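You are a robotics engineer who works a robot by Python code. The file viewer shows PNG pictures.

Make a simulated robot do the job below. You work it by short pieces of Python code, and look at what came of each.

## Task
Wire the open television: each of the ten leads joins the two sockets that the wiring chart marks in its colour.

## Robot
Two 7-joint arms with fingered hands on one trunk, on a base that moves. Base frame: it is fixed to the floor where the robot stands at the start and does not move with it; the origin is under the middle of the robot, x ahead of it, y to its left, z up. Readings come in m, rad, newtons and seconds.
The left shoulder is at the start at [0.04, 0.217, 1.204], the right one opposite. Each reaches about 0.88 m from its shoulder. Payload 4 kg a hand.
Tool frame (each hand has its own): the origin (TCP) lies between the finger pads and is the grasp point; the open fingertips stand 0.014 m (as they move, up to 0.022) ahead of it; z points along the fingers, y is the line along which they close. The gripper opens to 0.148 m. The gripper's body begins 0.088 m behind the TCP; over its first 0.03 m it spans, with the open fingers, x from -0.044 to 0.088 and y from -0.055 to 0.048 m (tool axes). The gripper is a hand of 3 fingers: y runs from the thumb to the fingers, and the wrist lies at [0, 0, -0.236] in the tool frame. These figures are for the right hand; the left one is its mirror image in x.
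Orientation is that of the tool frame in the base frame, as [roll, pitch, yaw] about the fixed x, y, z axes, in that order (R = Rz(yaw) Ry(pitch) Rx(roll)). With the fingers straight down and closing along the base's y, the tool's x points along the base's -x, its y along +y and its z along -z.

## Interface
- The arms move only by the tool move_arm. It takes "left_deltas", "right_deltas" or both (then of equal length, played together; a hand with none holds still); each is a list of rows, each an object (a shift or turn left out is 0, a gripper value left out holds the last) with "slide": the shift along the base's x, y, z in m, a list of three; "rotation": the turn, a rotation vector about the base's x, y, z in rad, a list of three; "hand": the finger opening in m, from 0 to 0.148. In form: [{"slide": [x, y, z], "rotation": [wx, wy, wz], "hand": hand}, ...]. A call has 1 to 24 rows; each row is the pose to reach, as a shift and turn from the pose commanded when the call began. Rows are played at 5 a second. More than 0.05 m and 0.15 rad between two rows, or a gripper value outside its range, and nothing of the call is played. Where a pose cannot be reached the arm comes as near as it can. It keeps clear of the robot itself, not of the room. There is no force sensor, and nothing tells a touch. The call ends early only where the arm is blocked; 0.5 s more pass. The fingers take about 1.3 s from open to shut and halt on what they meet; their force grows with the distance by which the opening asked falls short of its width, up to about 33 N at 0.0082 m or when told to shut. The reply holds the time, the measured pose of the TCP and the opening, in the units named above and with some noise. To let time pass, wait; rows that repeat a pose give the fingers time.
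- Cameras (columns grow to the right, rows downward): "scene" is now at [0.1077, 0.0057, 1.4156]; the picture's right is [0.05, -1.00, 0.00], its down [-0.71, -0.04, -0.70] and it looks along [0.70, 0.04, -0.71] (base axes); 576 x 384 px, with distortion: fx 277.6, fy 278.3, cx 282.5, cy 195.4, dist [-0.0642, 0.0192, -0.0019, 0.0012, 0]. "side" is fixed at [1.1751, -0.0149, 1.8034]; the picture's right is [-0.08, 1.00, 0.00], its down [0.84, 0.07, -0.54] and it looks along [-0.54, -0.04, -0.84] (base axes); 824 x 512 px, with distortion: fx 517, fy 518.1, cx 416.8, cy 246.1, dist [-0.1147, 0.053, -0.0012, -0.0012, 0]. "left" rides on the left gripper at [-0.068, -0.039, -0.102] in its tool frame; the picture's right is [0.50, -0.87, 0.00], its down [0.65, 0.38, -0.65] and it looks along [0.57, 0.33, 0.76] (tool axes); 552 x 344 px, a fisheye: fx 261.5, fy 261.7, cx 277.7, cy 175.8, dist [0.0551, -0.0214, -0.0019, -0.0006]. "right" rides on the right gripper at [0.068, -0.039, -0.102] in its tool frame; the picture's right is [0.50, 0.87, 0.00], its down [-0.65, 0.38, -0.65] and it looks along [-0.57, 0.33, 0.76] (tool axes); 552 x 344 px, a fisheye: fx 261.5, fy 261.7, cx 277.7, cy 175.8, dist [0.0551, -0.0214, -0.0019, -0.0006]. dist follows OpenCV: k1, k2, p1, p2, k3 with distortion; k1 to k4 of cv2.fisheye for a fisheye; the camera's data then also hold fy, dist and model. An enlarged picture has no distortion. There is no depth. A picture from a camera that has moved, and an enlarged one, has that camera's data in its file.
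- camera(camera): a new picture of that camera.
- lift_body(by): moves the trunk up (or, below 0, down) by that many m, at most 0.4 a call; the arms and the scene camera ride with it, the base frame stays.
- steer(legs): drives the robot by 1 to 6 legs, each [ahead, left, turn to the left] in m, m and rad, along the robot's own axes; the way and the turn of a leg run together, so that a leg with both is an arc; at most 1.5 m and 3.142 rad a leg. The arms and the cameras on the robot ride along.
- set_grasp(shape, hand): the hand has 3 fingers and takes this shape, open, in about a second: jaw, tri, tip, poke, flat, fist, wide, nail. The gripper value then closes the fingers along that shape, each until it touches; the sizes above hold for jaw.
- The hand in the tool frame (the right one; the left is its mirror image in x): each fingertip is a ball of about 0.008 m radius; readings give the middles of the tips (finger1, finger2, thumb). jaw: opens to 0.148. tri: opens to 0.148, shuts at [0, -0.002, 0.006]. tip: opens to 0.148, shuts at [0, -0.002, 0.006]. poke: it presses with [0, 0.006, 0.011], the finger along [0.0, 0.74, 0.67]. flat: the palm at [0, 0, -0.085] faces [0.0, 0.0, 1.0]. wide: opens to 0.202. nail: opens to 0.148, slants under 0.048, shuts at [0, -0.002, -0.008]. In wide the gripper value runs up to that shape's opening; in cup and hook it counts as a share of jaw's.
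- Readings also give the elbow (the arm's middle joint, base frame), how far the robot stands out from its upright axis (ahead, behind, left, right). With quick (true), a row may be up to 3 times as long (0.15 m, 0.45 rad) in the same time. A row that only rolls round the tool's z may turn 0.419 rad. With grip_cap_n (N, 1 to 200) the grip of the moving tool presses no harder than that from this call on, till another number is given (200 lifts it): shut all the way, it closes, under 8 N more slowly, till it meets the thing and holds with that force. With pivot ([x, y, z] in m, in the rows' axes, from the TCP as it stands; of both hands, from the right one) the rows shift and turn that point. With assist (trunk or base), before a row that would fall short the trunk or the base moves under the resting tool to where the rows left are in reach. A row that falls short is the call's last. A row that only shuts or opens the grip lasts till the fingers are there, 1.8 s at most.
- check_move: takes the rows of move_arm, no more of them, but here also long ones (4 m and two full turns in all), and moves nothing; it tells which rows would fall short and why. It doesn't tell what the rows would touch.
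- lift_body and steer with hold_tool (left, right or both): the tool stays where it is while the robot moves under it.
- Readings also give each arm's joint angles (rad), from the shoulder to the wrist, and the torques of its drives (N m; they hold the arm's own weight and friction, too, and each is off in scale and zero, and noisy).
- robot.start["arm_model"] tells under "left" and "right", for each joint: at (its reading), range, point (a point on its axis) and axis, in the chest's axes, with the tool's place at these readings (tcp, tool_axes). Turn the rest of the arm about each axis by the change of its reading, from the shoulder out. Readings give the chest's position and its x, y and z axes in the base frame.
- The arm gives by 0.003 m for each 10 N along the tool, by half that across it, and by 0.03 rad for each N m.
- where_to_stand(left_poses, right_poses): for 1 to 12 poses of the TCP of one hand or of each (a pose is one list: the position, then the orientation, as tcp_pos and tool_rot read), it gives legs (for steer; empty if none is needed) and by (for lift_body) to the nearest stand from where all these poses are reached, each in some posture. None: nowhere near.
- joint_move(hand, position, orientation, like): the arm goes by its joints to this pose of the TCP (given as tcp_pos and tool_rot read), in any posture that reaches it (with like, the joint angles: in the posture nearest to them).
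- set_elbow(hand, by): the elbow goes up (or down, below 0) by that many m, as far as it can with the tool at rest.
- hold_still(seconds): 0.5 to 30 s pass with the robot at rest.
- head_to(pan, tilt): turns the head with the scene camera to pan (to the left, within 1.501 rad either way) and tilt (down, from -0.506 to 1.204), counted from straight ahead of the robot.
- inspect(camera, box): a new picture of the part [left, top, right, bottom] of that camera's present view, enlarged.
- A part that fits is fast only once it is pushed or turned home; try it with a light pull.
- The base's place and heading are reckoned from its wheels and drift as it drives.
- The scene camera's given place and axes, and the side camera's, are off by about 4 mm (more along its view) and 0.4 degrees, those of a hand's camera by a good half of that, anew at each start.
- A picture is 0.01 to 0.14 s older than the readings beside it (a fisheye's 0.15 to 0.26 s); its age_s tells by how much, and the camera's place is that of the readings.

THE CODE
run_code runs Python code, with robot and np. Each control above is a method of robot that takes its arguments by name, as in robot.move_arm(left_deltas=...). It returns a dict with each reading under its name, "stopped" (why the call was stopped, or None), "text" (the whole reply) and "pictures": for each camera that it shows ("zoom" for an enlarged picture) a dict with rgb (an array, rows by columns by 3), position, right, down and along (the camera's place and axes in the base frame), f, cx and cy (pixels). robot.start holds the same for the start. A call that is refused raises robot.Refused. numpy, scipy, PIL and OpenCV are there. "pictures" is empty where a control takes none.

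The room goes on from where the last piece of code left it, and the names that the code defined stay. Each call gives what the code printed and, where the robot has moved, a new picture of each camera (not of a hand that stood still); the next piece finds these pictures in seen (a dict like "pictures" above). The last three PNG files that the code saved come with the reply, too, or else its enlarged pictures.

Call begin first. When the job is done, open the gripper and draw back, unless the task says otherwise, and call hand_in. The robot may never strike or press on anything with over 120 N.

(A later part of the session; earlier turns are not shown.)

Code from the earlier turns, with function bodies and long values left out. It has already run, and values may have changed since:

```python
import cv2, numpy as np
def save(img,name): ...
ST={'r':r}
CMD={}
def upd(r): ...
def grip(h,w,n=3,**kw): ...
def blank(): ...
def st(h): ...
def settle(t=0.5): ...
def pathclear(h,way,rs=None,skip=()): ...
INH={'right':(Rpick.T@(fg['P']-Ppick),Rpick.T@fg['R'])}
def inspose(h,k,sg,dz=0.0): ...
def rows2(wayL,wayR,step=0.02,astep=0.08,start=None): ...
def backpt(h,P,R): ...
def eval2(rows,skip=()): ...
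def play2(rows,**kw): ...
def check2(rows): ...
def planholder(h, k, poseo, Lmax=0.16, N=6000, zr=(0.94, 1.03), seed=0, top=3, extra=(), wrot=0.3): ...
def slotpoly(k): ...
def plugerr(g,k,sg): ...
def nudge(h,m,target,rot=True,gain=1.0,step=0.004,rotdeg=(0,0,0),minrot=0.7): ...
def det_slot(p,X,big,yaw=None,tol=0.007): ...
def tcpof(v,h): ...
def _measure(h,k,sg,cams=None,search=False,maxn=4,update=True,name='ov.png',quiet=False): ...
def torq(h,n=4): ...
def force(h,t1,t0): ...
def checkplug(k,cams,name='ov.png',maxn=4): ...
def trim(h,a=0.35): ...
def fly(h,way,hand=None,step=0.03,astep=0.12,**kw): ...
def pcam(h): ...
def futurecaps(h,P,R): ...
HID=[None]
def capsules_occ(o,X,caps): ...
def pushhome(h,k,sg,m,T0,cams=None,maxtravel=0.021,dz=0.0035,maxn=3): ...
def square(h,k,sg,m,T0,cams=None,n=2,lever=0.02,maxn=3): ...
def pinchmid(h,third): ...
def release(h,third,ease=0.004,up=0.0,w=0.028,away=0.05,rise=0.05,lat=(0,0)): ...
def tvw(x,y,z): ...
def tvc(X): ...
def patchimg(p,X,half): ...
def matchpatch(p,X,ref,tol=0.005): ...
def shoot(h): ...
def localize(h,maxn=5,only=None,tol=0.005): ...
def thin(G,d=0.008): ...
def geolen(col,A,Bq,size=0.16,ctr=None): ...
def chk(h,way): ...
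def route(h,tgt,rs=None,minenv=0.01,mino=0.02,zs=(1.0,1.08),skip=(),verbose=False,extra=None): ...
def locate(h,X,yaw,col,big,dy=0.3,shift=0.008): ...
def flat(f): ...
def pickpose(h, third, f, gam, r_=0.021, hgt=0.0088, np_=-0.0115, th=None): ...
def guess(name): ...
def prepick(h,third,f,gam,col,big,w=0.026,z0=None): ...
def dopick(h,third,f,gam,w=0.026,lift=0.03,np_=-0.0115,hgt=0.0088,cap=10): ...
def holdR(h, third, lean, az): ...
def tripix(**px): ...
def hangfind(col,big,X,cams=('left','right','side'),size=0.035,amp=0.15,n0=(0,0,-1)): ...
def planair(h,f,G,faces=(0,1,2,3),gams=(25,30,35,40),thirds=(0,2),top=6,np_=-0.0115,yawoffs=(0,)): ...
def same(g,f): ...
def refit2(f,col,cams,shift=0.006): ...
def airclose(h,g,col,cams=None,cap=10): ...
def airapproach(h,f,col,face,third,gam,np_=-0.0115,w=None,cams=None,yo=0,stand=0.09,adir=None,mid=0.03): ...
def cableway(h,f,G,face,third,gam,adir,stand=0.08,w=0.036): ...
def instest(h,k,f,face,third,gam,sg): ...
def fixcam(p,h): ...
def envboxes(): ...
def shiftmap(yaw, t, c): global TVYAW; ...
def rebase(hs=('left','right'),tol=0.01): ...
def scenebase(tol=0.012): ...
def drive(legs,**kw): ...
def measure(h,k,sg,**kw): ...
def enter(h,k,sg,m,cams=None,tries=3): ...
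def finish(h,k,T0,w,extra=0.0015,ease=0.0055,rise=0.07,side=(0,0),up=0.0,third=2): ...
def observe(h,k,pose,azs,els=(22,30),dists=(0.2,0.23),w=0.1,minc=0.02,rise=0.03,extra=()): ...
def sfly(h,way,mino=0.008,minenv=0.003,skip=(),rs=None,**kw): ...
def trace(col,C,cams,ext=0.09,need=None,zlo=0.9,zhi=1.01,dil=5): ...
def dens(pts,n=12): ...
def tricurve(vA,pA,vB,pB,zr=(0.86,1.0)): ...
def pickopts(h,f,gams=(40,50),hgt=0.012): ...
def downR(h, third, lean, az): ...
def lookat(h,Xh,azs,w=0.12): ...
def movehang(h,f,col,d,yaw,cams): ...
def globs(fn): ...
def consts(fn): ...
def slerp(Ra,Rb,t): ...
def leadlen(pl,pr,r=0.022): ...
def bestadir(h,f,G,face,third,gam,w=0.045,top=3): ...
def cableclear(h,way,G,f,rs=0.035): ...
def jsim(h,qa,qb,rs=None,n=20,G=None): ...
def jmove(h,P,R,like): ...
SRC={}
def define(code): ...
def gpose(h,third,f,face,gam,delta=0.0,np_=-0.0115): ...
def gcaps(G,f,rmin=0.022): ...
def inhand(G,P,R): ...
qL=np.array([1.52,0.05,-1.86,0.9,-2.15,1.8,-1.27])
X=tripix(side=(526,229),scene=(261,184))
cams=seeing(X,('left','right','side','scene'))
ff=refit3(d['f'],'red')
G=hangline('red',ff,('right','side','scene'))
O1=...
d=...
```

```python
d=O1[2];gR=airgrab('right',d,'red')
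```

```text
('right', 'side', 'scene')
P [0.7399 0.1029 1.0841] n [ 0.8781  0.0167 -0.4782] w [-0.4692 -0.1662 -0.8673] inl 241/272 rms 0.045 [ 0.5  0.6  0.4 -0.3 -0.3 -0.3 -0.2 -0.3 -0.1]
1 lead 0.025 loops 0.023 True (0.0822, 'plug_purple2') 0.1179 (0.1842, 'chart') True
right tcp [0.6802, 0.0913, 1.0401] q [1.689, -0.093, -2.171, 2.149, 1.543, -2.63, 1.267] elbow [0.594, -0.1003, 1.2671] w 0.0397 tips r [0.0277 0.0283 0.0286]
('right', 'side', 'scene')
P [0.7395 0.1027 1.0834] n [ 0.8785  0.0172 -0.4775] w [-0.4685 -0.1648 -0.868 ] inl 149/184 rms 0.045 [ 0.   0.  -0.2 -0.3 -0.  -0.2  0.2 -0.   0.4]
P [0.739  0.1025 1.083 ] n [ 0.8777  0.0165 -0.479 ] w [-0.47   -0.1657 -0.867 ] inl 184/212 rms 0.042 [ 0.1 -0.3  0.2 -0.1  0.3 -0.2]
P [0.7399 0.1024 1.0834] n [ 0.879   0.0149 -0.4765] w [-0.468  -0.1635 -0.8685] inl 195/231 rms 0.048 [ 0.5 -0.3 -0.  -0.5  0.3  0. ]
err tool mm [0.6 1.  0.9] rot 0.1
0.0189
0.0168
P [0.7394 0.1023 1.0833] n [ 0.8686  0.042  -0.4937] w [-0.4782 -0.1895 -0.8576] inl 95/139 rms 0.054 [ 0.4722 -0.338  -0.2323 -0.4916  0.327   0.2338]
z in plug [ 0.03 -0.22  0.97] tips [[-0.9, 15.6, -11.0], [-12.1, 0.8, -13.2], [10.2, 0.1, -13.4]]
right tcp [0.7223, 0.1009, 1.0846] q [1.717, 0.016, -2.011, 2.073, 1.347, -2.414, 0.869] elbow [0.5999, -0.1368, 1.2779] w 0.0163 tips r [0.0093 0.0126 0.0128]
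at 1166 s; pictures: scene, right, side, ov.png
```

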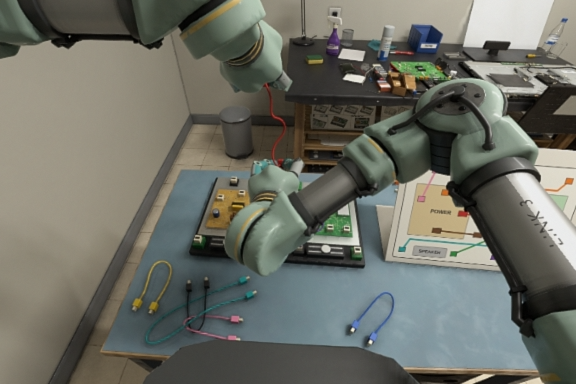

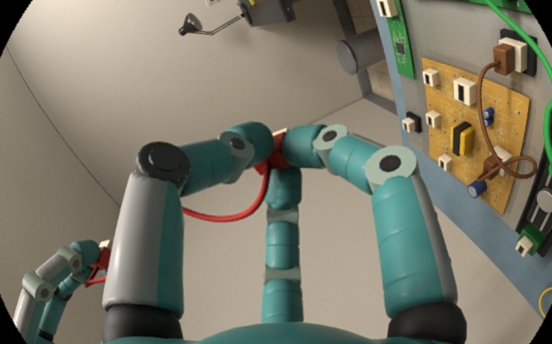

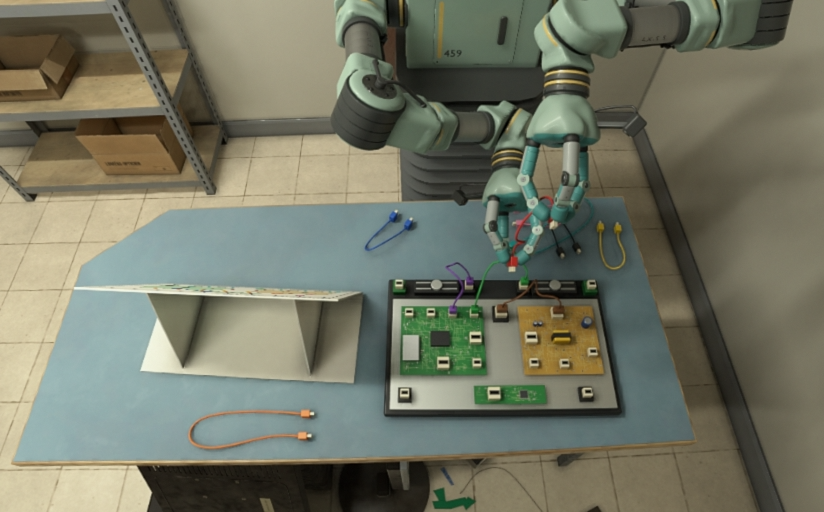

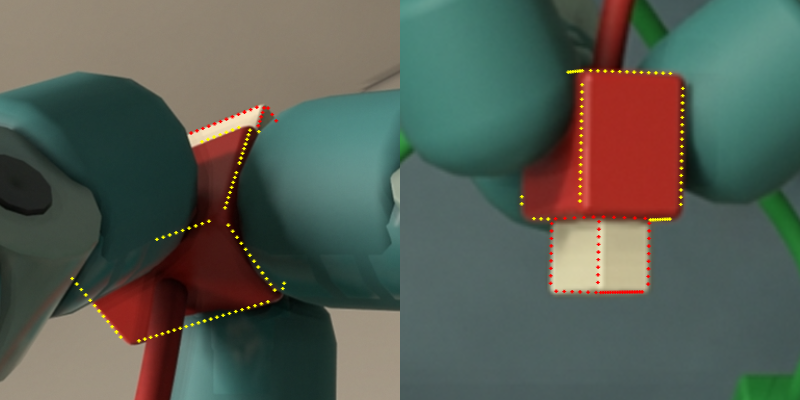

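```python
define(SRC['planhold'].replace('GAP={}\n','').replace("        if capclear(hc,oc)<0.02: no('other');continue\n","        if capclear(hc,oc)<0.02: no('other');continue\n        if sightclear(h,P,R,k)<0.006: no('sight');continue\n"))
print(GAP,THIRD);insinfo('left','red1');insinfo('right','red2')
k='red1';sg=-1;Pi,Ri=inspose('left',k,sg,0.016)
H=planhold('right',k,(Pi,Ri),N=40000,azr=(140,300),zr=(0.96,1.06),Lmax=0.235,thmax=2.3,top=6,qo=qL,nmax=2500)
```

```text
{'left': 2, 'right': 0} {'right': 0, 'left': 2}
left red1 sg 1 third az 96 gap az -83 (-0.007, 'trafo') {'green': 0.072, 'purple': 0.117, 'brown': 0.016} (array([ 1.49,  0.41, -1.79,  1.19, -1.69,  1.25,  1.95]), 0.78)
left red1 sg -1 third az -83 gap az 96 (0.0065, 'power') {'green': 0.062, 'purple': 0.078, 'brown': 0.024} (array([ 1.5 , -0.04, -1.92,  0.72, -2.13,  1.87, -1.38]), 0.36)
right red2 sg 1 third az 93 gap az -86 (0.0104, 'main') {'green': 0.021, 'purple': 0.02, 'brown': 0.049} (array([ 1.33, -0.21, -1.24,  0.5 ,  1.7 , -2.12,  0.93]), 0.19)
right red2 sg -1 third az -86 gap az 93 (0.0098, 'plug_green1') {'green': 0.018, 'purple': 0.026, 'brown': 0.048} (array([ 1.55,  0.2 , -1.91,  1.1 ,  2.19, -1.26, -2.43]), 0.57)
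hold [ 26.  55. 973.] [ 0.82  0.31 -0.48] vis 0.0073 el 18 dist 0.22 L 0.215 th 93 rot 35 [ 1.45  0.06 -1.98  1.99  0.85 -1.91  0.93]
hold [ 30. 119. 984.] [ 0.9   0.22 -0.39] vis 0.0073 el 16 dist 0.23 L 0.200 th 70 rot 89 [ 1.22 -0.12 -1.77  1.74  0.8  -2.15  1.85]
hold [ 38.  16. 994.] [ 0.46  0.42 -0.78] vis 0.0033 el 33 dist 0.25 L 0.226 th 108 rot 51 [ 1.55  0.34 -1.75  1.95  1.21 -1.27  0.08]
hold [  48.   85. 1014.] [ 0.84  0.38 -0.4 ] vis 0.0030 el 28 dist 0.23 L 0.200 th 85 rot 108 [ 1.21  0.1  -1.63  1.94  0.64 -1.87  1.87]
at 1166 s; pictures: none, as the robot has not moved
```

```python
Ph,Rh=H[0]
W=plan_pair(dict(left=(Pi,Ri),right=(Ph,Rh)),N=400)
if run2([W]):
    if run2([dict(left=[(Pi,Ri)],right=[(Ph,Rh)])],env=0.005,step=0.006):
        trim('left');m=measure('left',k,sg,search=True)
```

```text
rolls {'left': 96, 'right': 28} {'left': False, 'right': False}
cost 0.44 {'hands': 0.022, 'L': np.float64(0.215), 'th': 93, 'loops': 0.022, 'left': 0.33, 'right': 0.44, 'arms': 0.022} 399
{'env': (0.0368, 'red1'), 'hands': 0.0225, 'dist': 0.161, 'arm': (0.1546, 'chart'), 'body': 0.056, 'ikleft': True, 'ikright': True, 'L': 0.215, 'th': 93, 'loops': 0.022}
left tcp [0.7773, 0.1628, 0.9499] q [1.679, -0.052, -2.18, 0.824, -1.789, 1.772, -1.312] elbow [0.5635, 0.2258, 1.2609] w 0.0156 tips r [0.0106 0.0122 0.0088]
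right tcp [0.6885, 0.1595, 0.9987] q [1.473, 0.07, -1.904, 2.039, 0.937, -1.983, 0.911] elbow [0.6042, -0.1567, 1.1922] w 0.0163 tips r [0.0089 0.0125 0.0128]
{'env': (0.0123, 'red1'), 'hands': 0.0226, 'dist': 0.098, 'arm': (0.145, 'chartbk'), 'body': 0.049, 'ikleft': True, 'ikright': True, 'L': 0.215, 'th': 93, 'loops': 0.008}
left tcp [0.7783, 0.1628, 0.9252] q [1.63, -0.063, -2.185, 0.791, -1.798, 1.738, -1.302] elbow [0.5635, 0.226, 1.2425] w 0.0156 tips r [0.0106 0.0122 0.0088]
right tcp [0.6889, 0.1598, 0.9732] q [1.433, 0.061, -1.951, 2.004, 0.869, -1.951, 0.92] elbow [0.6032, -0.1552, 1.1747] w 0.0163 tips r [0.0089 0.0125 0.0128]
P [0.7747 0.1721 0.9125] n [-0.0622  0.0413 -0.9973] w [ 0.1185 -0.9918 -0.0486] inl 94/102 rms 0.049 [ 0.0195 -0.1529 -0.1571 -0.0229  0.1573  0.1581]
tip [-2.24  3.98  8.73] rot [2.7 3.3 2.5] inl 94/102 offs 0.16 in hand [-1.69  2.2   0.43] [2.4 3.3 2.5] creep 2.1 [4, 0]
at 1178 s; pictures: scene, right, left, side, ov.png
```

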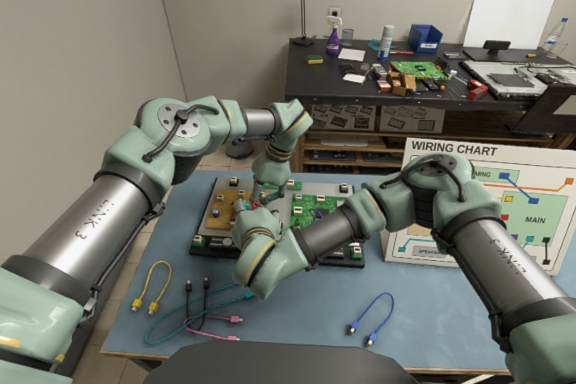

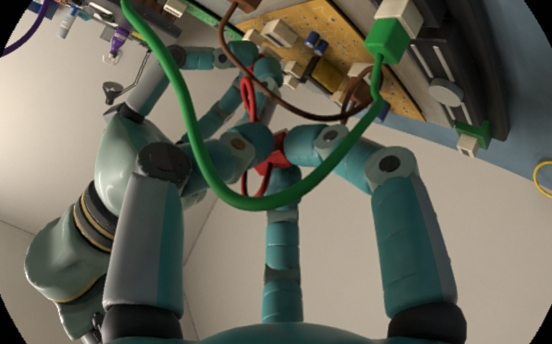

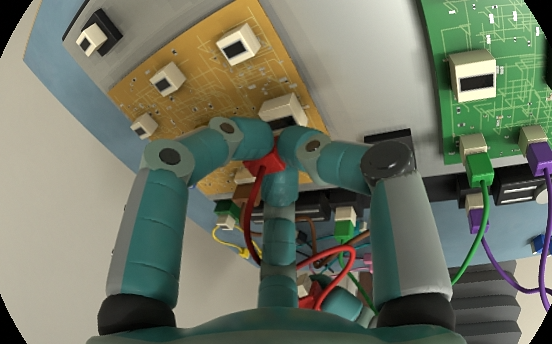

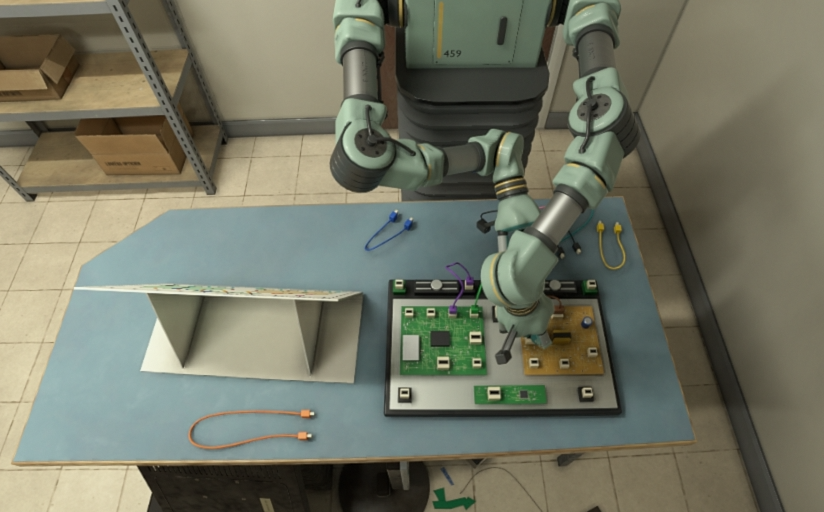

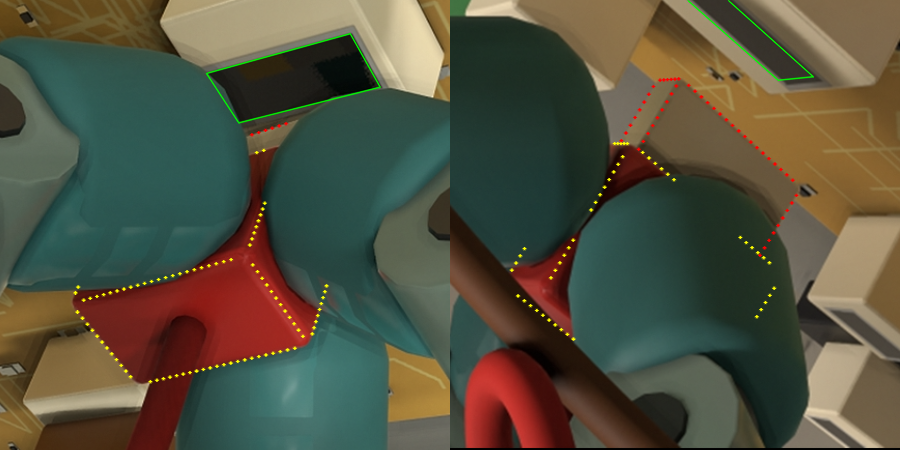

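```python
m,T0,ok=enter('left',k,sg,m);print(ok,tipsin('left'))
```

```text
tip [-0.64  0.07  2.75] rot [-0.4  0.2  0.1] inl 92/97 offs 0.14 in hand [-0.02  0.   -0.02] [-0.1  0.2  0.1] creep 1.8 [4, 0]
tip [-1.64 -0.35 -3.18] rot [-1.4  1.9 -0.1] inl 43/57 offs 0.04 in hand [-0.65  0.48 -0.71] [-1.   1.6 -0.2] creep 2.9 [4, 0]
  F [-1.3  0.3  0.9]
tip [ 0.2  -0.46  3.55] rot [-0.4 -1.3 -1.6] inl 53/60 offs 0.05 in hand [ 0.07  0.   -0.  ] [-0.1 -1.6 -1.7] creep 1.8 [4, 0]
tip [-1.81  1.    2.37] rot [-0.3  4.6 -1.6] inl 50/63 offs 0.01 in hand [-1.1   0.83 -0.14] [-0.2  4.9 -1.5] creep 1.4 [4, 0]
tip [-0.89  1.37  1.7 ] rot [-0.6  8.  -2.4] inl 36/45 offs 0.09 in hand [-0.69  0.84 -0.68] [-0.3  3.3 -0.9] creep 1.7 [4, 0]
tip [-1.38 -0.31  1.81] rot [-0.9  8.6 -3.5] inl 42/54 offs 0.1 in hand [-0.45 -0.24 -0.25] [-0.4  0.7 -1. ] creep 2.0 [4, 0]
tip [-1.01 -0.66  3.36] rot [-0.5 12.3 -2.4] inl 44/54 offs 0.02 in hand [-0.27 -0.94  0.37] [0.5 3.7 1. ] creep 1.0 [4, 0]
tip [-0.63 -0.65 -3.77] rot [ 0.6 13.8 -3.6] inl 34/45 offs 0.09 in hand [-0.56  0.04 -0.26] [ 1.   1.5 -1.4] creep 2.3 [4, 0]
  F [ 0.6 -0.2 -0.6]
entered
True [[ 11.3   0.7 -12.8]
 [-10.4   2.3  -8.7]
 [  3.   19.7  -4.9]]
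at 1201 s; pictures: scene, left, side, ov.png
```

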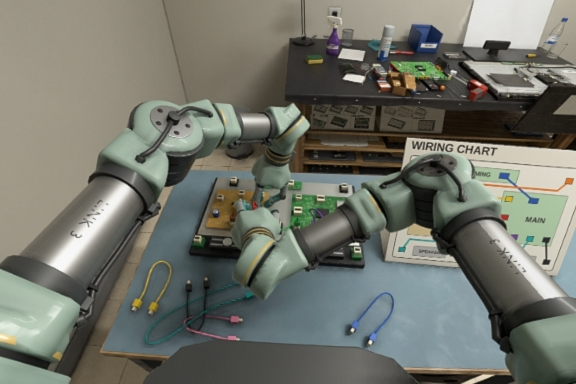

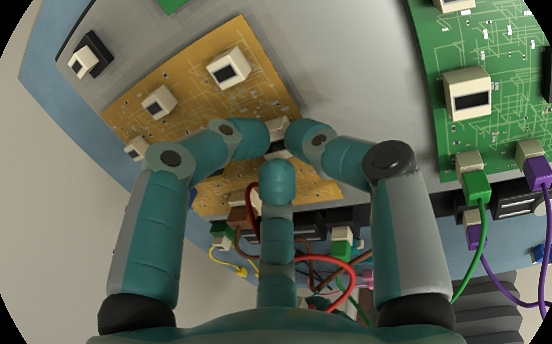

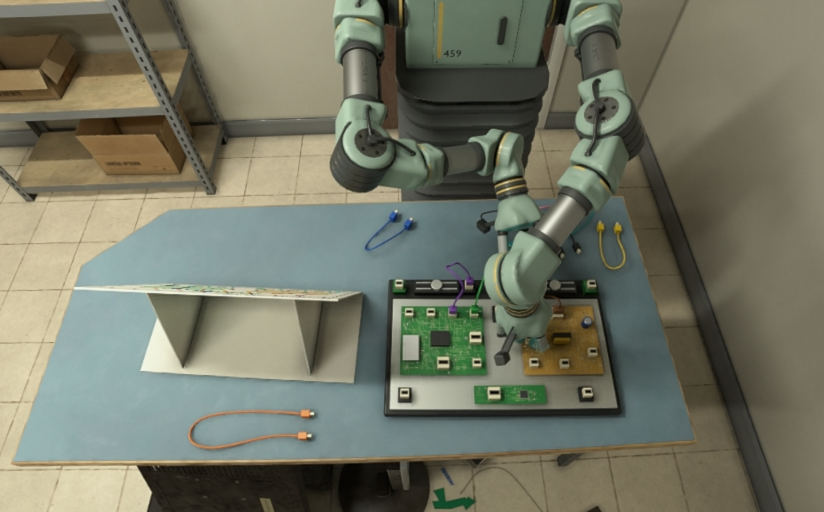

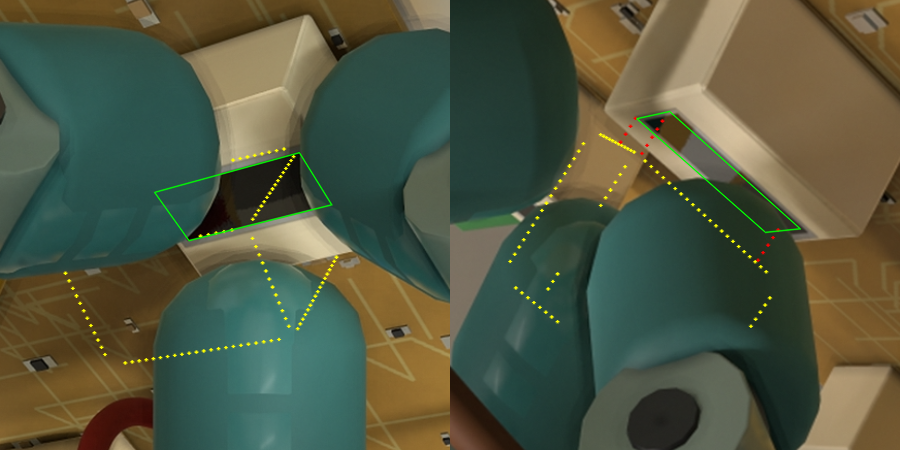

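```python
HID[0]=None;INH.pop('left',None);GAP.pop('left',None)
st('left');st('right');print(ST['r']['left_fingertips'])
z=robot.inspect(camera='right',box=[190,0,420,170]);save(z['pictures']['zoom']['rgb'],'rz.png')
z=robot.inspect(camera='left',box=[190,130,380,320]);save(z['pictures']['zoom']['rgb'],'lz.png')
save(robot.camera(camera='right')['pictures']['right']['rgb'],'r.png')
```

```text
left tcp [0.7833, 0.1589, 0.9149] q [1.616, -0.031, -2.152, 0.838, -1.806, 1.653, -1.244] elbow [0.5661, 0.2342, 1.2381] w 0.0113 tips r [0.0126 0.0127 0.0132]
right tcp [0.6889, 0.1598, 0.9733] q [1.433, 0.063, -1.951, 2.004, 0.869, -1.951, 0.92] elbow [0.6032, -0.1552, 1.1747] w 0.0157 tips r [0.0089 0.0121 0.0128]
[[-0.0111, 0.0059, 0.0052], [0.0111, 0.0061, 0.0049], [0.0001, -0.0132, 0.006]]
at 1201 s; pictures: rz.png, lz.png, r.png
```

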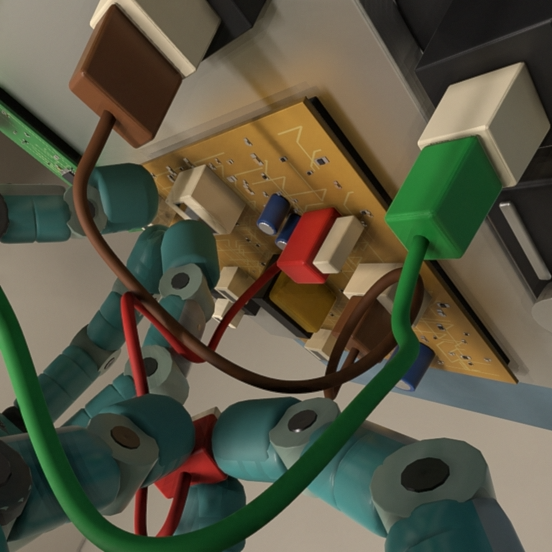

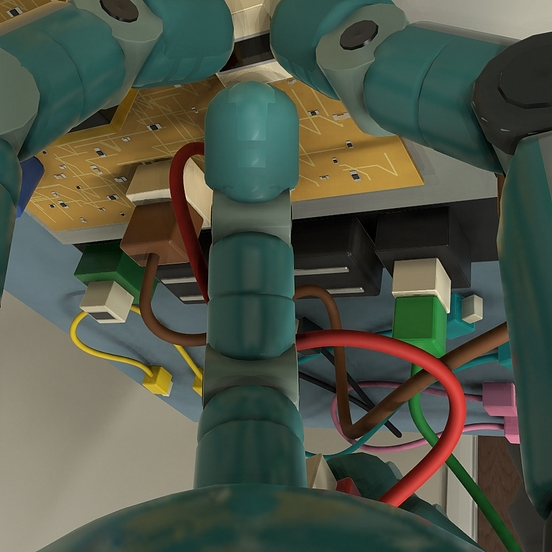

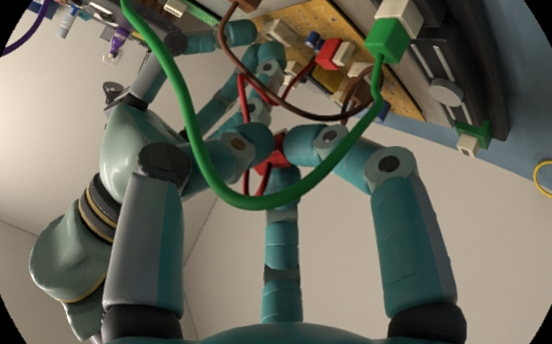

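```python
CLOSE.update(w=0.0,cap=12)
define('''
def airclose(h,g,col,cams=None,cap=None):
    cams=cams or (h,OTHER[h])
    print(grip(h,0.0,n=4,grip_cap_n=cap or CLOSE['cap'])[0]);settle(1.0)
    return heldfit(h,g,col,cams)
''')
print(grip('right',0.0,n=3,grip_cap_n=14));st('right')
PL0,RL0=CMD['left'];RLt=holdR('left',2,np.radians(35),np.radians(90))
lg=True if rollof(RL0,RLt)>0 else False
way=[(PL0+np.array([0.004,0,0.02]),RL0),(PL0+np.array([0.015,-0.005,0.12]),RL0),(np.array([0.79,0.22,1.05]),rotpath(RL0,RLt,0.3,lg)),(np.array([0.78,0.27,1.06]),rotpath(RL0,RLt,0.65,lg)),(np.array([0.76,0.30,1.07]),RLt)]
print(armok('left',way))
run2([dict(left=way,right=[CMD['right']]*5)],env=-0.001,step=0.015,astep=0.12)
```

```text
(0.0164, array([[ 0.0084,  0.0046,  0.004 ],
       [-0.0102,  0.0065,  0.0045],
       [-0.0003, -0.0128,  0.0045]]))
right tcp [0.6889, 0.1598, 0.9733] q [1.433, 0.063, -1.951, 2.004, 0.869, -1.951, 0.92] elbow [0.6032, -0.1552, 1.1747] w 0.0164 tips r [0.0096 0.0121 0.0128]
[ 1.6905  0.653  -1.7563  0.9798 -1.3433  1.7033  1.1984]
{'env': (0.0129, 'red1'), 'hands': 0.0299, 'dist': 0, 'arm': (0.1464, 'chartbk'), 'body': 0.049, 'ikleft': True, 'ikright': True, 'L': 0.0, 'th': 0, 'loops': 0.008}
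left tcp [0.7591, 0.3003, 1.0691] q [1.703, 0.668, -1.758, 1.023, -1.346, 1.688, 1.229] elbow [0.476, 0.4666, 1.2727] w 0.0113 tips r [0.0126 0.0127 0.0132]
right tcp [0.689, 0.1601, 0.9733] q [1.433, 0.065, -1.951, 2.004, 0.867, -1.95, 0.92] elbow [0.6002, -0.154, 1.1793] w 0.0161 tips r [0.0095 0.0121 0.0129]
at 1213 s; pictures: scene, left, side
```

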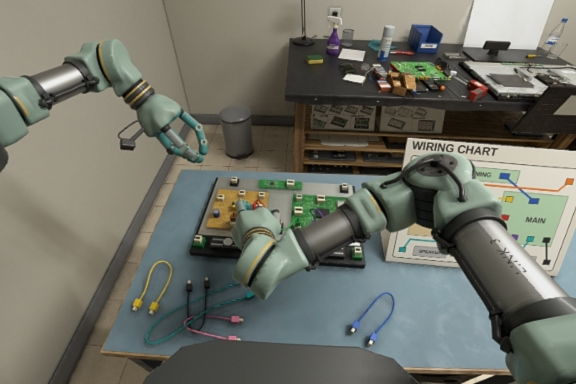

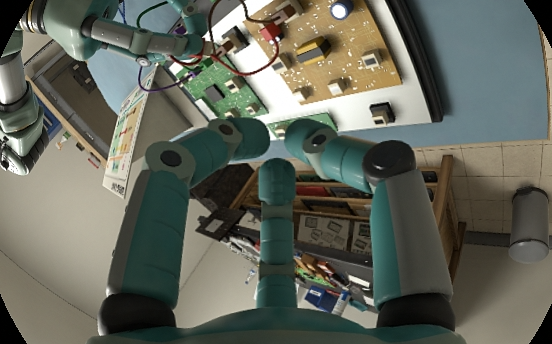

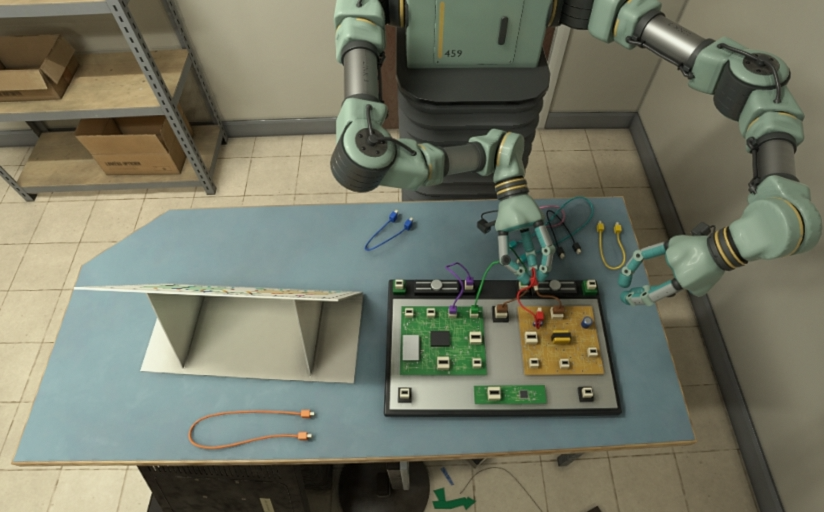

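```python
PR0,RR0=CMD['right']
way=[(PR0+np.array([0.0,0,0.05]),RR0),(np.array([0.74,0.18,1.07]),RR0),(np.array([0.74,0.17,1.16]),RR0)]
c=pathclear('right',way);print(c,lclear('right',way),chk('right',way))
if c['other']>0.02: sfly('right',way,step=0.007);settle(1.0)
```

```text
{'ik': True, 'env': (0.0561, 'plug_green2'), 'other': 0.0764, 'arm': (0.1524, 'chart'), 'q': array([ 1.79,  0.12, -1.7 ,  1.93,  1.2 , -1.75,  0.61])} 0.013 every row is in reach
at 1223 s; pictures: scene, right, side
```

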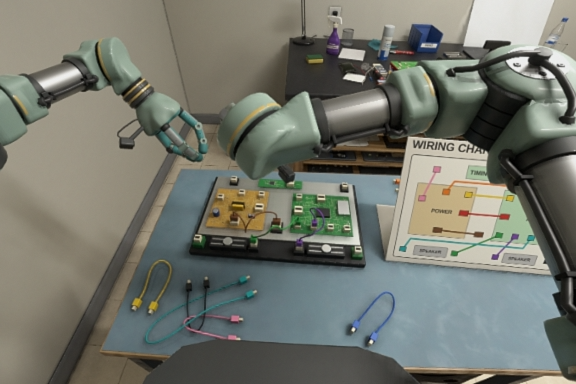

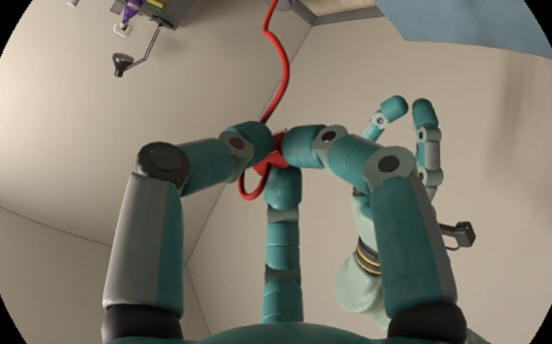

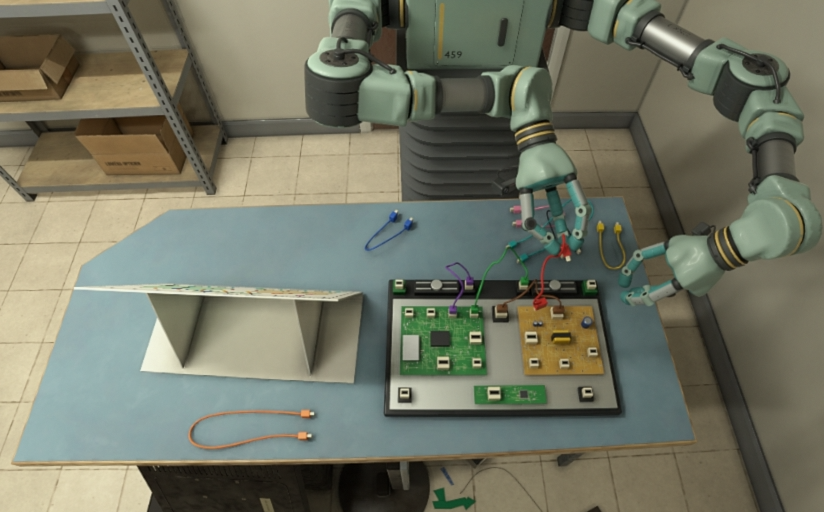

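```python
define('''
def tohang(b,azs=None,P=None,other=None,lean=55):
    s=1 if b=='left' else -1;P0,R0=CMD[b];P=np.array(P if P is not None else ((0.70,0.11,1.26) if b=='left' else (0.70,0.03,1.26)));best=None
    for az in azs or (100,115,85):
        for rho in (0,20,-20,35,-35):
            Rt=downR(b,GAP[b],np.radians(lean),s*np.radians(az))@Rz(np.radians(rho))
            for lg in (False,True):
                ro=rollof(R0,Rt,lg)
                if abs(ro)>4: continue
                zz=max(P0[2],P[2]-0.02);way=[(np.r_[(P0+(P-P0)*t)[:2],zz if t<1 else P[2]],rotpath(R0,Rt,t,lg)) for t in (0.15,0.4,0.7,1)];q=armok(b,way)
                if q is None: continue
                sc=min(margin(b,q),0.4)-0.005*abs(rho)-0.002*abs(az-100)-0.03*abs(ro)
                if best is None or sc>best[0]: best=(sc,way,az,rho,q)
    if best is None: print('no hang pose');return False
    print(best[2:]);a=OTHER[b];Pa,Ra=CMD[a];wa=[(Pa,Ra)]*4 if other is None else [(Pa+(other[0]-Pa)*t,slerp(Ra,other[1],t)) for t in (0,0,0.3,1)]
    ok=run2([{b:best[1],a:wa}],step=0.009,astep=0.06)
    if ok: settle(2.0)
    return ok
''')
tohang('right',other=(np.array([0.69,0.20,1.09]),holdR('left',2,np.radians(45),np.radians(100))))
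```

```text
(100, 0, array([ 1.6848,  0.7316, -1.2013,  1.799 ,  2.2577, -1.2134,  1.2059]))
{'env': (0.1465, 'plug_brown1'), 'hands': 0.1137, 'dist': 0, 'arm': (0.2251, 'chart'), 'body': 0.186, 'ikleft': True, 'ikright': True, 'L': 0.0, 'th': 0, 'loops': 0.132}
left tcp [0.6895, 0.2002, 1.0905] q [1.642, 0.876, -1.599, 1.689, -1.29, 1.185, 1.963] elbow [0.4231, 0.5189, 1.2533] w 0.0113 tips r [0.0126 0.0127 0.0132]
right tcp [0.7003, 0.0302, 1.2609] q [1.7, 0.738, -1.21, 1.817, 2.253, -1.203, 1.22] elbow [0.5535, -0.3909, 1.2807] w 0.0154 tips r [0.008  0.0123 0.014 ]
at 1238 s; pictures: scene, right, left, side
```

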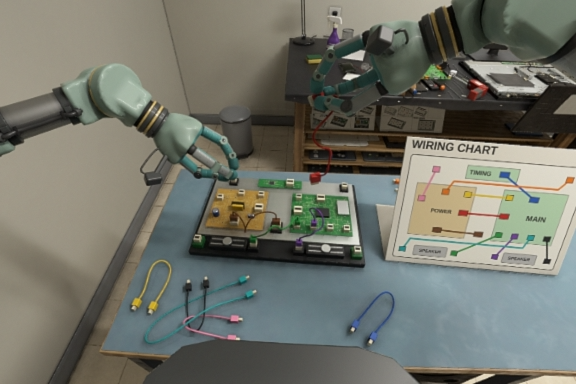

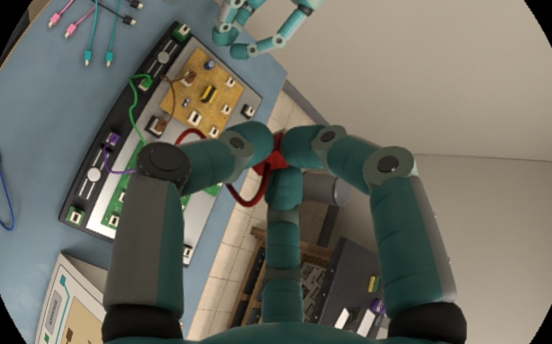

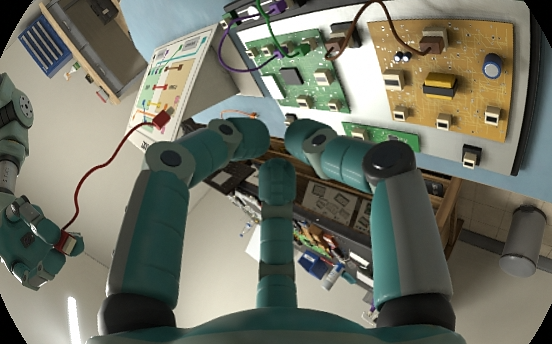

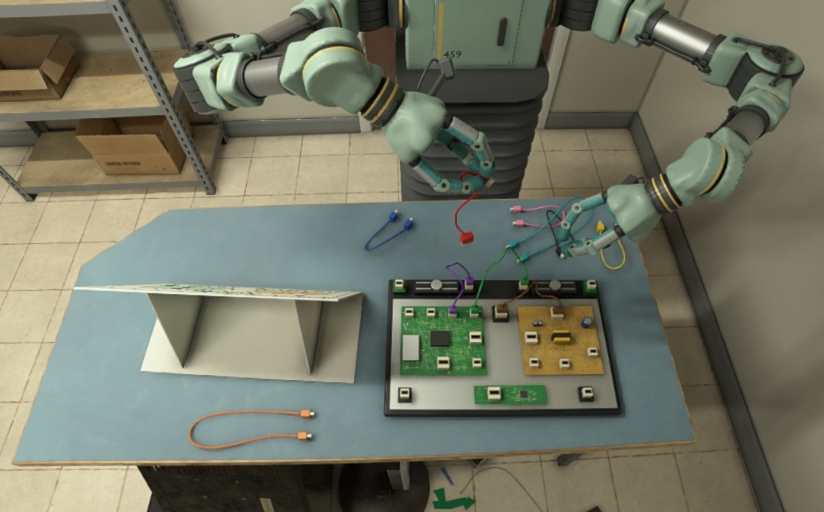

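```python
grip('right',0.0,n=1,grip_cap_n=7)
X=tripix(side=(466,238),scene=(315,178),left=(162,118));cams=seeing(X,('left','right','side','scene'));print(cams)
ff=hangfind('red',True,X,cams=cams,amp=0.75,n0=(0.0,0.4,-0.9))
G=hangline('red',ff,('left','side','scene'))
O1=plan2('left',ff,G,'red1',-86,gams=(10,16,22,28),dls=(-8,0,8),yaws=(0,-30,30),spots=((0.68,0.04),),partner='red2',top=8)
```

```text
tri [0.6943 0.0266 1.0895] [1.1 1.5 1.4]
('left', 'side', 'scene')
P [0.6949 0.0273 1.0829] n [ 0.0052  0.0031 -1.    ] w [-0.4141  0.9102  0.0007] inl 238/299 rms 0.054 [-0.0442  0.4705 -0.3316 -0.7295 -0.3119  0.0586  0.7736 -0.1596  0.2746]
lead [(0, 0, 15)]
Traceback (most recent call last):
  File "code241", line 5, in <module>
    O1=plan2('left',ff,G,'red1',-86,gams=(10,16,22,28),dls=(-8,0,8),yaws=(0,-30,30),spots=((0.68,0.04),),partner='red2',top=8)
ValueError: need at least one array to concatenate
at 1238 s; pictures: scene, side, ov.png
```

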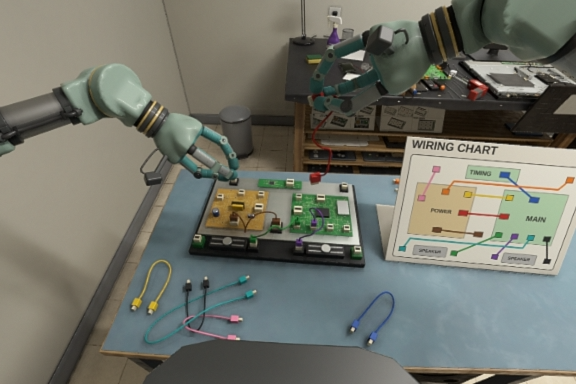

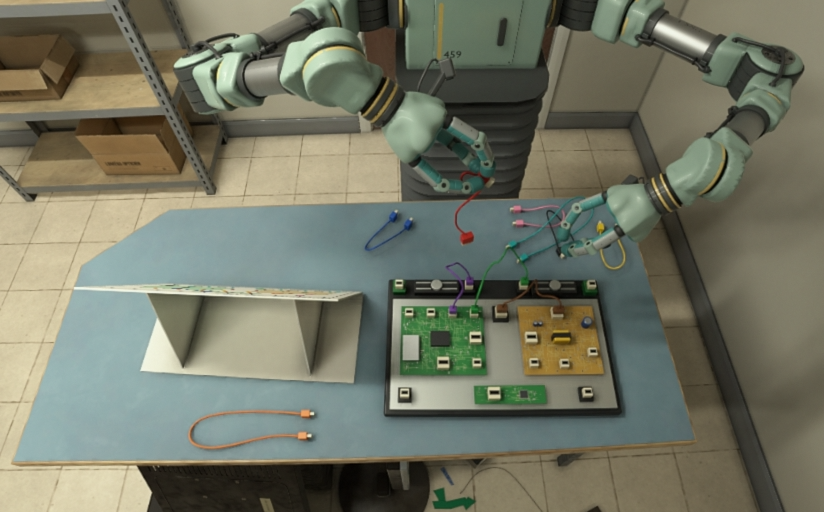

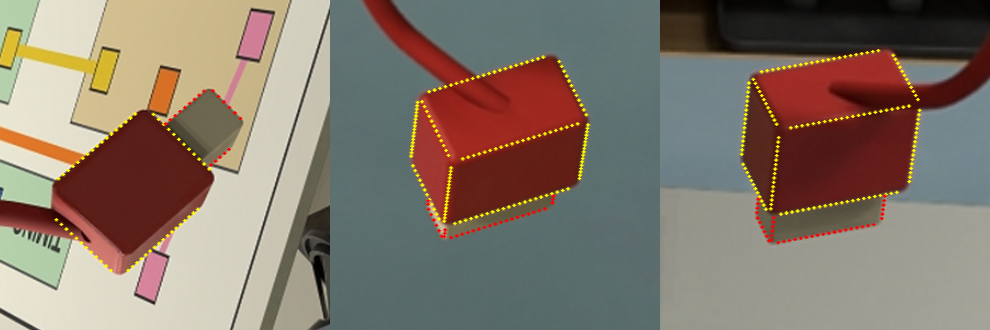

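```python
define('''
def hangline(col,f,cams,up=0.23,ext=0.1,need=None,holder=None):
    from scipy.sparse.csgraph import dijkstra
    V=np.asarray(thin(cable(col,f['P'],cams=cams,ext=ext,up=up,need=need),0.005));b=f['P']-0.017*f['R'][:,2]
    L=(V-f['P'])@f['R'];V=V[~((np.abs(L[:,0])<f['D'][0]/2+0.005)&(np.abs(L[:,1])<f['D'][1]/2+0.005)&(L[:,2]>-0.019))]
    holder=holder or max(INH,key=lambda h:CMD[h][0][2]);e=backpt(holder,*CMD[holder])
    V=np.vstack([b,e,V]);Dm=np.linalg.norm(V[:,None]-V[None],axis=2);Wt=Dm*(1+(np.maximum(Dm-0.009,0)/0.006)**1.5)
    _,pr=dijkstra(Wt,indices=0,return_predecessors=True);p=[1]
    while p[-1]!=0: p.append(pr[p[-1]])
    P=V[p[::-1]];s=np.r_[0,np.cumsum(np.linalg.norm(np.diff(P,axis=0),axis=1))];t=np.arange(0,s[-1],0.011);pts=np.c_[[np.interp(t,s,P[:,i]) for i in range(3)]].T
    print('lead %.3f'%s[-1],'largest gap %.3f'%np.diff(s).max(),[tuple(int(v) for v in (q-f['P'])*1000) for q in pts[::2]]);return pts
''')
G=hangline('red',ff,('left','side','scene'),need=2);G2_=hangline('red',ff,('side','scene'));G3_=hangline('red',ff,('left','side'))
O1=plan2('left',ff,G,'red1',-86,gams=(10,16,22,28),dls=(-8,0,8),yaws=(0,-30,30),spots=((0.68,0.04),),partner='red2',top=8);blank()
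```

```text
lead 0.215 largest gap 0.017 [(0, 0, 16), (-3, -15, 28), (-8, -21, 47), (-6, -21, 68), (-10, -11, 86), (-13, 4, 99), (-14, 11, 118), (-28, 10, 131), (-18, -2, 146), (-6, -1, 159)]
lead 0.210 largest gap 0.024 [(0, 0, 16), (-6, -16, 27), (-6, -20, 47), (-8, -17, 69), (-11, -10, 87), (-17, 4, 101), (-27, 13, 117), (-26, 7, 135), (-16, -5, 149), (-3, -5, 162)]
lead 0.173 largest gap 0.100 [(0, 0, 16), (-4, 8, 32), (-6, 8, 54), (-8, 9, 76), (-10, 10, 98), (-11, 10, 119), (-4, 10, 138), (-4, 9, 157)]
{'cable': 84, 'cableway': 8, 'other': 4, 'holder': 1}
at 1238 s; pictures: blank.png
```

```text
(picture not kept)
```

```python
O1=plan2('left',ff,G,'red1',-86,gams=(31,34),dls=(-14,-7,0,7,14),yaws=(0,-20),spots=((0.68,0.04),),partner='red2',top=8)
O2=plan2('left',ff,G,'red2',94,gams=(38,44,50),dls=(-8,0,8),yaws=(0,-20),spots=((0.68,0.04),),partner='red1',top=8);blank()
```

```text
{'cable': 48, 'cableway': 16, 'other': 16}
face 0 third 0 g44 d-8 yaw 0 spot (0.68, 0.04) gap 0 az -89 cab 0.010 oth 0.053 mg 0.46 0 0 [-2.   0.9  1.1] [-1.3  1.  -0.4]
face 0 third 0 g38 d-8 yaw 0 spot (0.68, 0.04) gap 0 az -88 cab 0.010 oth 0.040 mg 0.49 0 0 [-2.   1.   1.1] [-1.4  1.  -0.3]
face 0 third 0 g50 d-8 yaw 0 spot (0.68, 0.04) gap 0 az -90 cab 0.010 oth 0.066 mg 0.43 0 0 [-2.1  0.8  1.1] [-1.2  1.  -0.6]
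face 0 third 0 g44 d0 yaw 0 spot (0.68, 0.04) gap 0 az -85 cab 0.008 oth 0.052 mg 0.54 0 0 [-1.8  0.9  1. ] [-1.3  1.1 -0.5]
face 0 third 0 g50 d0 yaw 0 spot (0.68, 0.04) gap 0 az -85 cab 0.008 oth 0.065 mg 0.50 0 0 [-1.9  0.8  1. ] [-1.2  1.1 -0.6]
face 0 third 0 g38 d0 yaw 0 spot (0.68, 0.04) gap 0 az -85 cab 0.008 oth 0.038 mg 0.58 0 0 [-1.8  1.   0.9] [-1.4  1.1 -0.4]
face 0 third 0 g44 d-8 yaw -20 spot (0.68, 0.04) gap 0 az -89 cab 0.010 oth 0.053 mg 0.68 0 0 [-1.6  1.   0.3] [-1.4  1.1 -0.4]
face 0 third 2 g44 d-8 yaw -20 spot (0.68, 0.04) gap 2 az -89 cab 0.010 oth 0.053 mg 0.62 0 0 [-1.5  0.9  2.4] [-1.3  1.   1.7]
{'ik': 30, 'cable': 12, 'cableway': 16, 'other': 12}
at 1238 s; pictures: blank.png
```

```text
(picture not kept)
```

```python
define('''
def reshape(a,tilt=45,Lend=0.238,slope=0.36,lift=0.02):
    b=OTHER[a];Pa,Ra=CMD[a];Pb,Rb=CMD[b];n=Ra@INH[a][1][:,2];hz=-np.r_[Ra[:2,2],0];hz/=np.linalg.norm(hz)
    ax=np.cross(hz,[0,0,1.]);now=np.arctan2(-n@hz,-n[2]);ln=np.arccos(-Ra[2,2]);dl=min(np.radians(tilt)-now,np.radians(80)-ln)
    Rt=cv2.Rodrigues(-ax*dl)[0]@Ra
    if -Rt[2,2]>-Ra[2,2]+1e-6 and dl>0: Rt=cv2.Rodrigues(ax*dl)[0]@Ra
    Pb2=np.r_[Pb[:2],max(Pb[2],1.26+lift)];u=hz*slope+np.array([0,0,-np.sqrt(1-slope**2)])
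    for D_ in np.arange(0.13,0.26,0.002):
        W={a:(Pb2+u*D_,Rt),b:(Pb2,Rb)}
        if leadlen(W['left'],W['right'])>Lend: break
    print('tilt now %.0f by %.0f'%(np.degrees(now),np.degrees(dl)),'n',(Rt@INH[a][1][:,2]).round(2),'D',D_)
    return run2([{a:[(Pb2+u*(D_-0.025),Rt),(Pb2+u*D_,Rt)],b:[(Pb2,Rb)]*2}],step=0.006,astep=0.06)
''')
d=O2[1];CLOSE['cap']=10;gL=airgrab('left',d,'red')
if 'left' in INH and reshape('left'):
    z2=robot.inspect(camera='scene',box=[240,80,370,210])
```

```text
holder every row is in reach 0.1782 (0.221, 'chart') lead to other hand 0.129
('left', 'side', 'scene')
P [0.6804 0.0387 1.0814] n [ 0.0066 -0.0053 -1.    ] w [-0.4658  0.8849 -0.0078] inl 287/342 rms 0.052 [-0.   0.4 -0.2 -0.8 -0.3  0.1  0.8 -0.1  0.2]
1 lead 0.037 loops 0.072 True (0.1395, 'plug_green2') 0.096 (0.3124, 'plug_green2') True
left tcp [0.6529, 0.1029, 1.081] q [1.813, 0.712, -1.775, 2.18, -2.065, 0.967, 1.148] elbow [0.4596, 0.4763, 1.3] w 0.0404 tips r [0.0277 0.0273 0.0283]
('left', 'side', 'scene')
P [0.6806 0.0387 1.0818] n [ 0.0049 -0.0057 -1.    ] w [-0.4655  0.885  -0.0074] inl 255/313 rms 0.057 [ 0.3  0.4  0.2 -0.8 -0.3  0.1  0.5 -0.1 -0.3]
P [0.6796 0.0391 1.082 ] n [ 0.0067 -0.0051 -1.    ] w [-0.4691  0.8831 -0.0077] inl 195/220 rms 0.050 [ 0.1  0.6  0.5 -0.1 -0.6 -0.5]
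P [0.6812 0.0382 1.0829] n [ 0.0067 -0.0003 -1.    ] w [-0.4632  0.8862 -0.0033] inl 191/217 rms 0.047 [ 0.5 -0.2 -0.2 -0.5  0.2  0.2]
err tool mm [-1.   0.2 -1.3] rot 0.8
0.0122
P [0.6819 0.0359 1.0875] n [ 0.1215  0.0279 -0.9922] w [-0.4941  0.8687 -0.0361] inl 115/148 rms 0.057 [ 0.5471  0.085  -0.0196 -0.5548 -0.186   0.2013]
z in plug [ 0.  -0.6  0.8] tips [[-0.7, 16.2, 2.3], [11.8, 2.2, -6.5], [-9.2, 3.4, -6.3]]
left tcp [0.6767, 0.0449, 1.0943] q [1.817, 0.536, -1.744, 2.056, -2.072, 0.986, 1.218] elbow [0.4975, 0.4288, 1.3126] w 0.0117 tips r [0.0104 0.0135 0.0102]
tilt now 3 by 41 n [ 0.52 -0.47 -0.72] D 0.2220000000000001
{'env': (0.1168, 'plug_green2'), 'hands': 0.0514, 'dist': 0.203, 'arm': (0.1729, 'table'), 'body': 0.144, 'ikleft': True, 'ikright': True, 'L': 0.289, 'th': 68, 'loops': 0.056}
left tcp [0.6339, 0.1061, 1.0728] q [0.836, 0.941, -1.133, 2.335, -2.803, 0.473, 1.391] elbow [0.3524, 0.5285, 1.0855] w 0.0118 tips r [0.012  0.0126 0.0107]
right tcp [0.6866, 0.0422, 1.2803] q [1.752, 0.714, -1.215, 1.833, 2.255, -1.206, 1.288] elbow [0.5526, -0.3828, 1.299] w 0.0139 tips r [0.0091 0.013  0.0132]
at 1261 s; pictures: scene, right, left, side, ov.png
```

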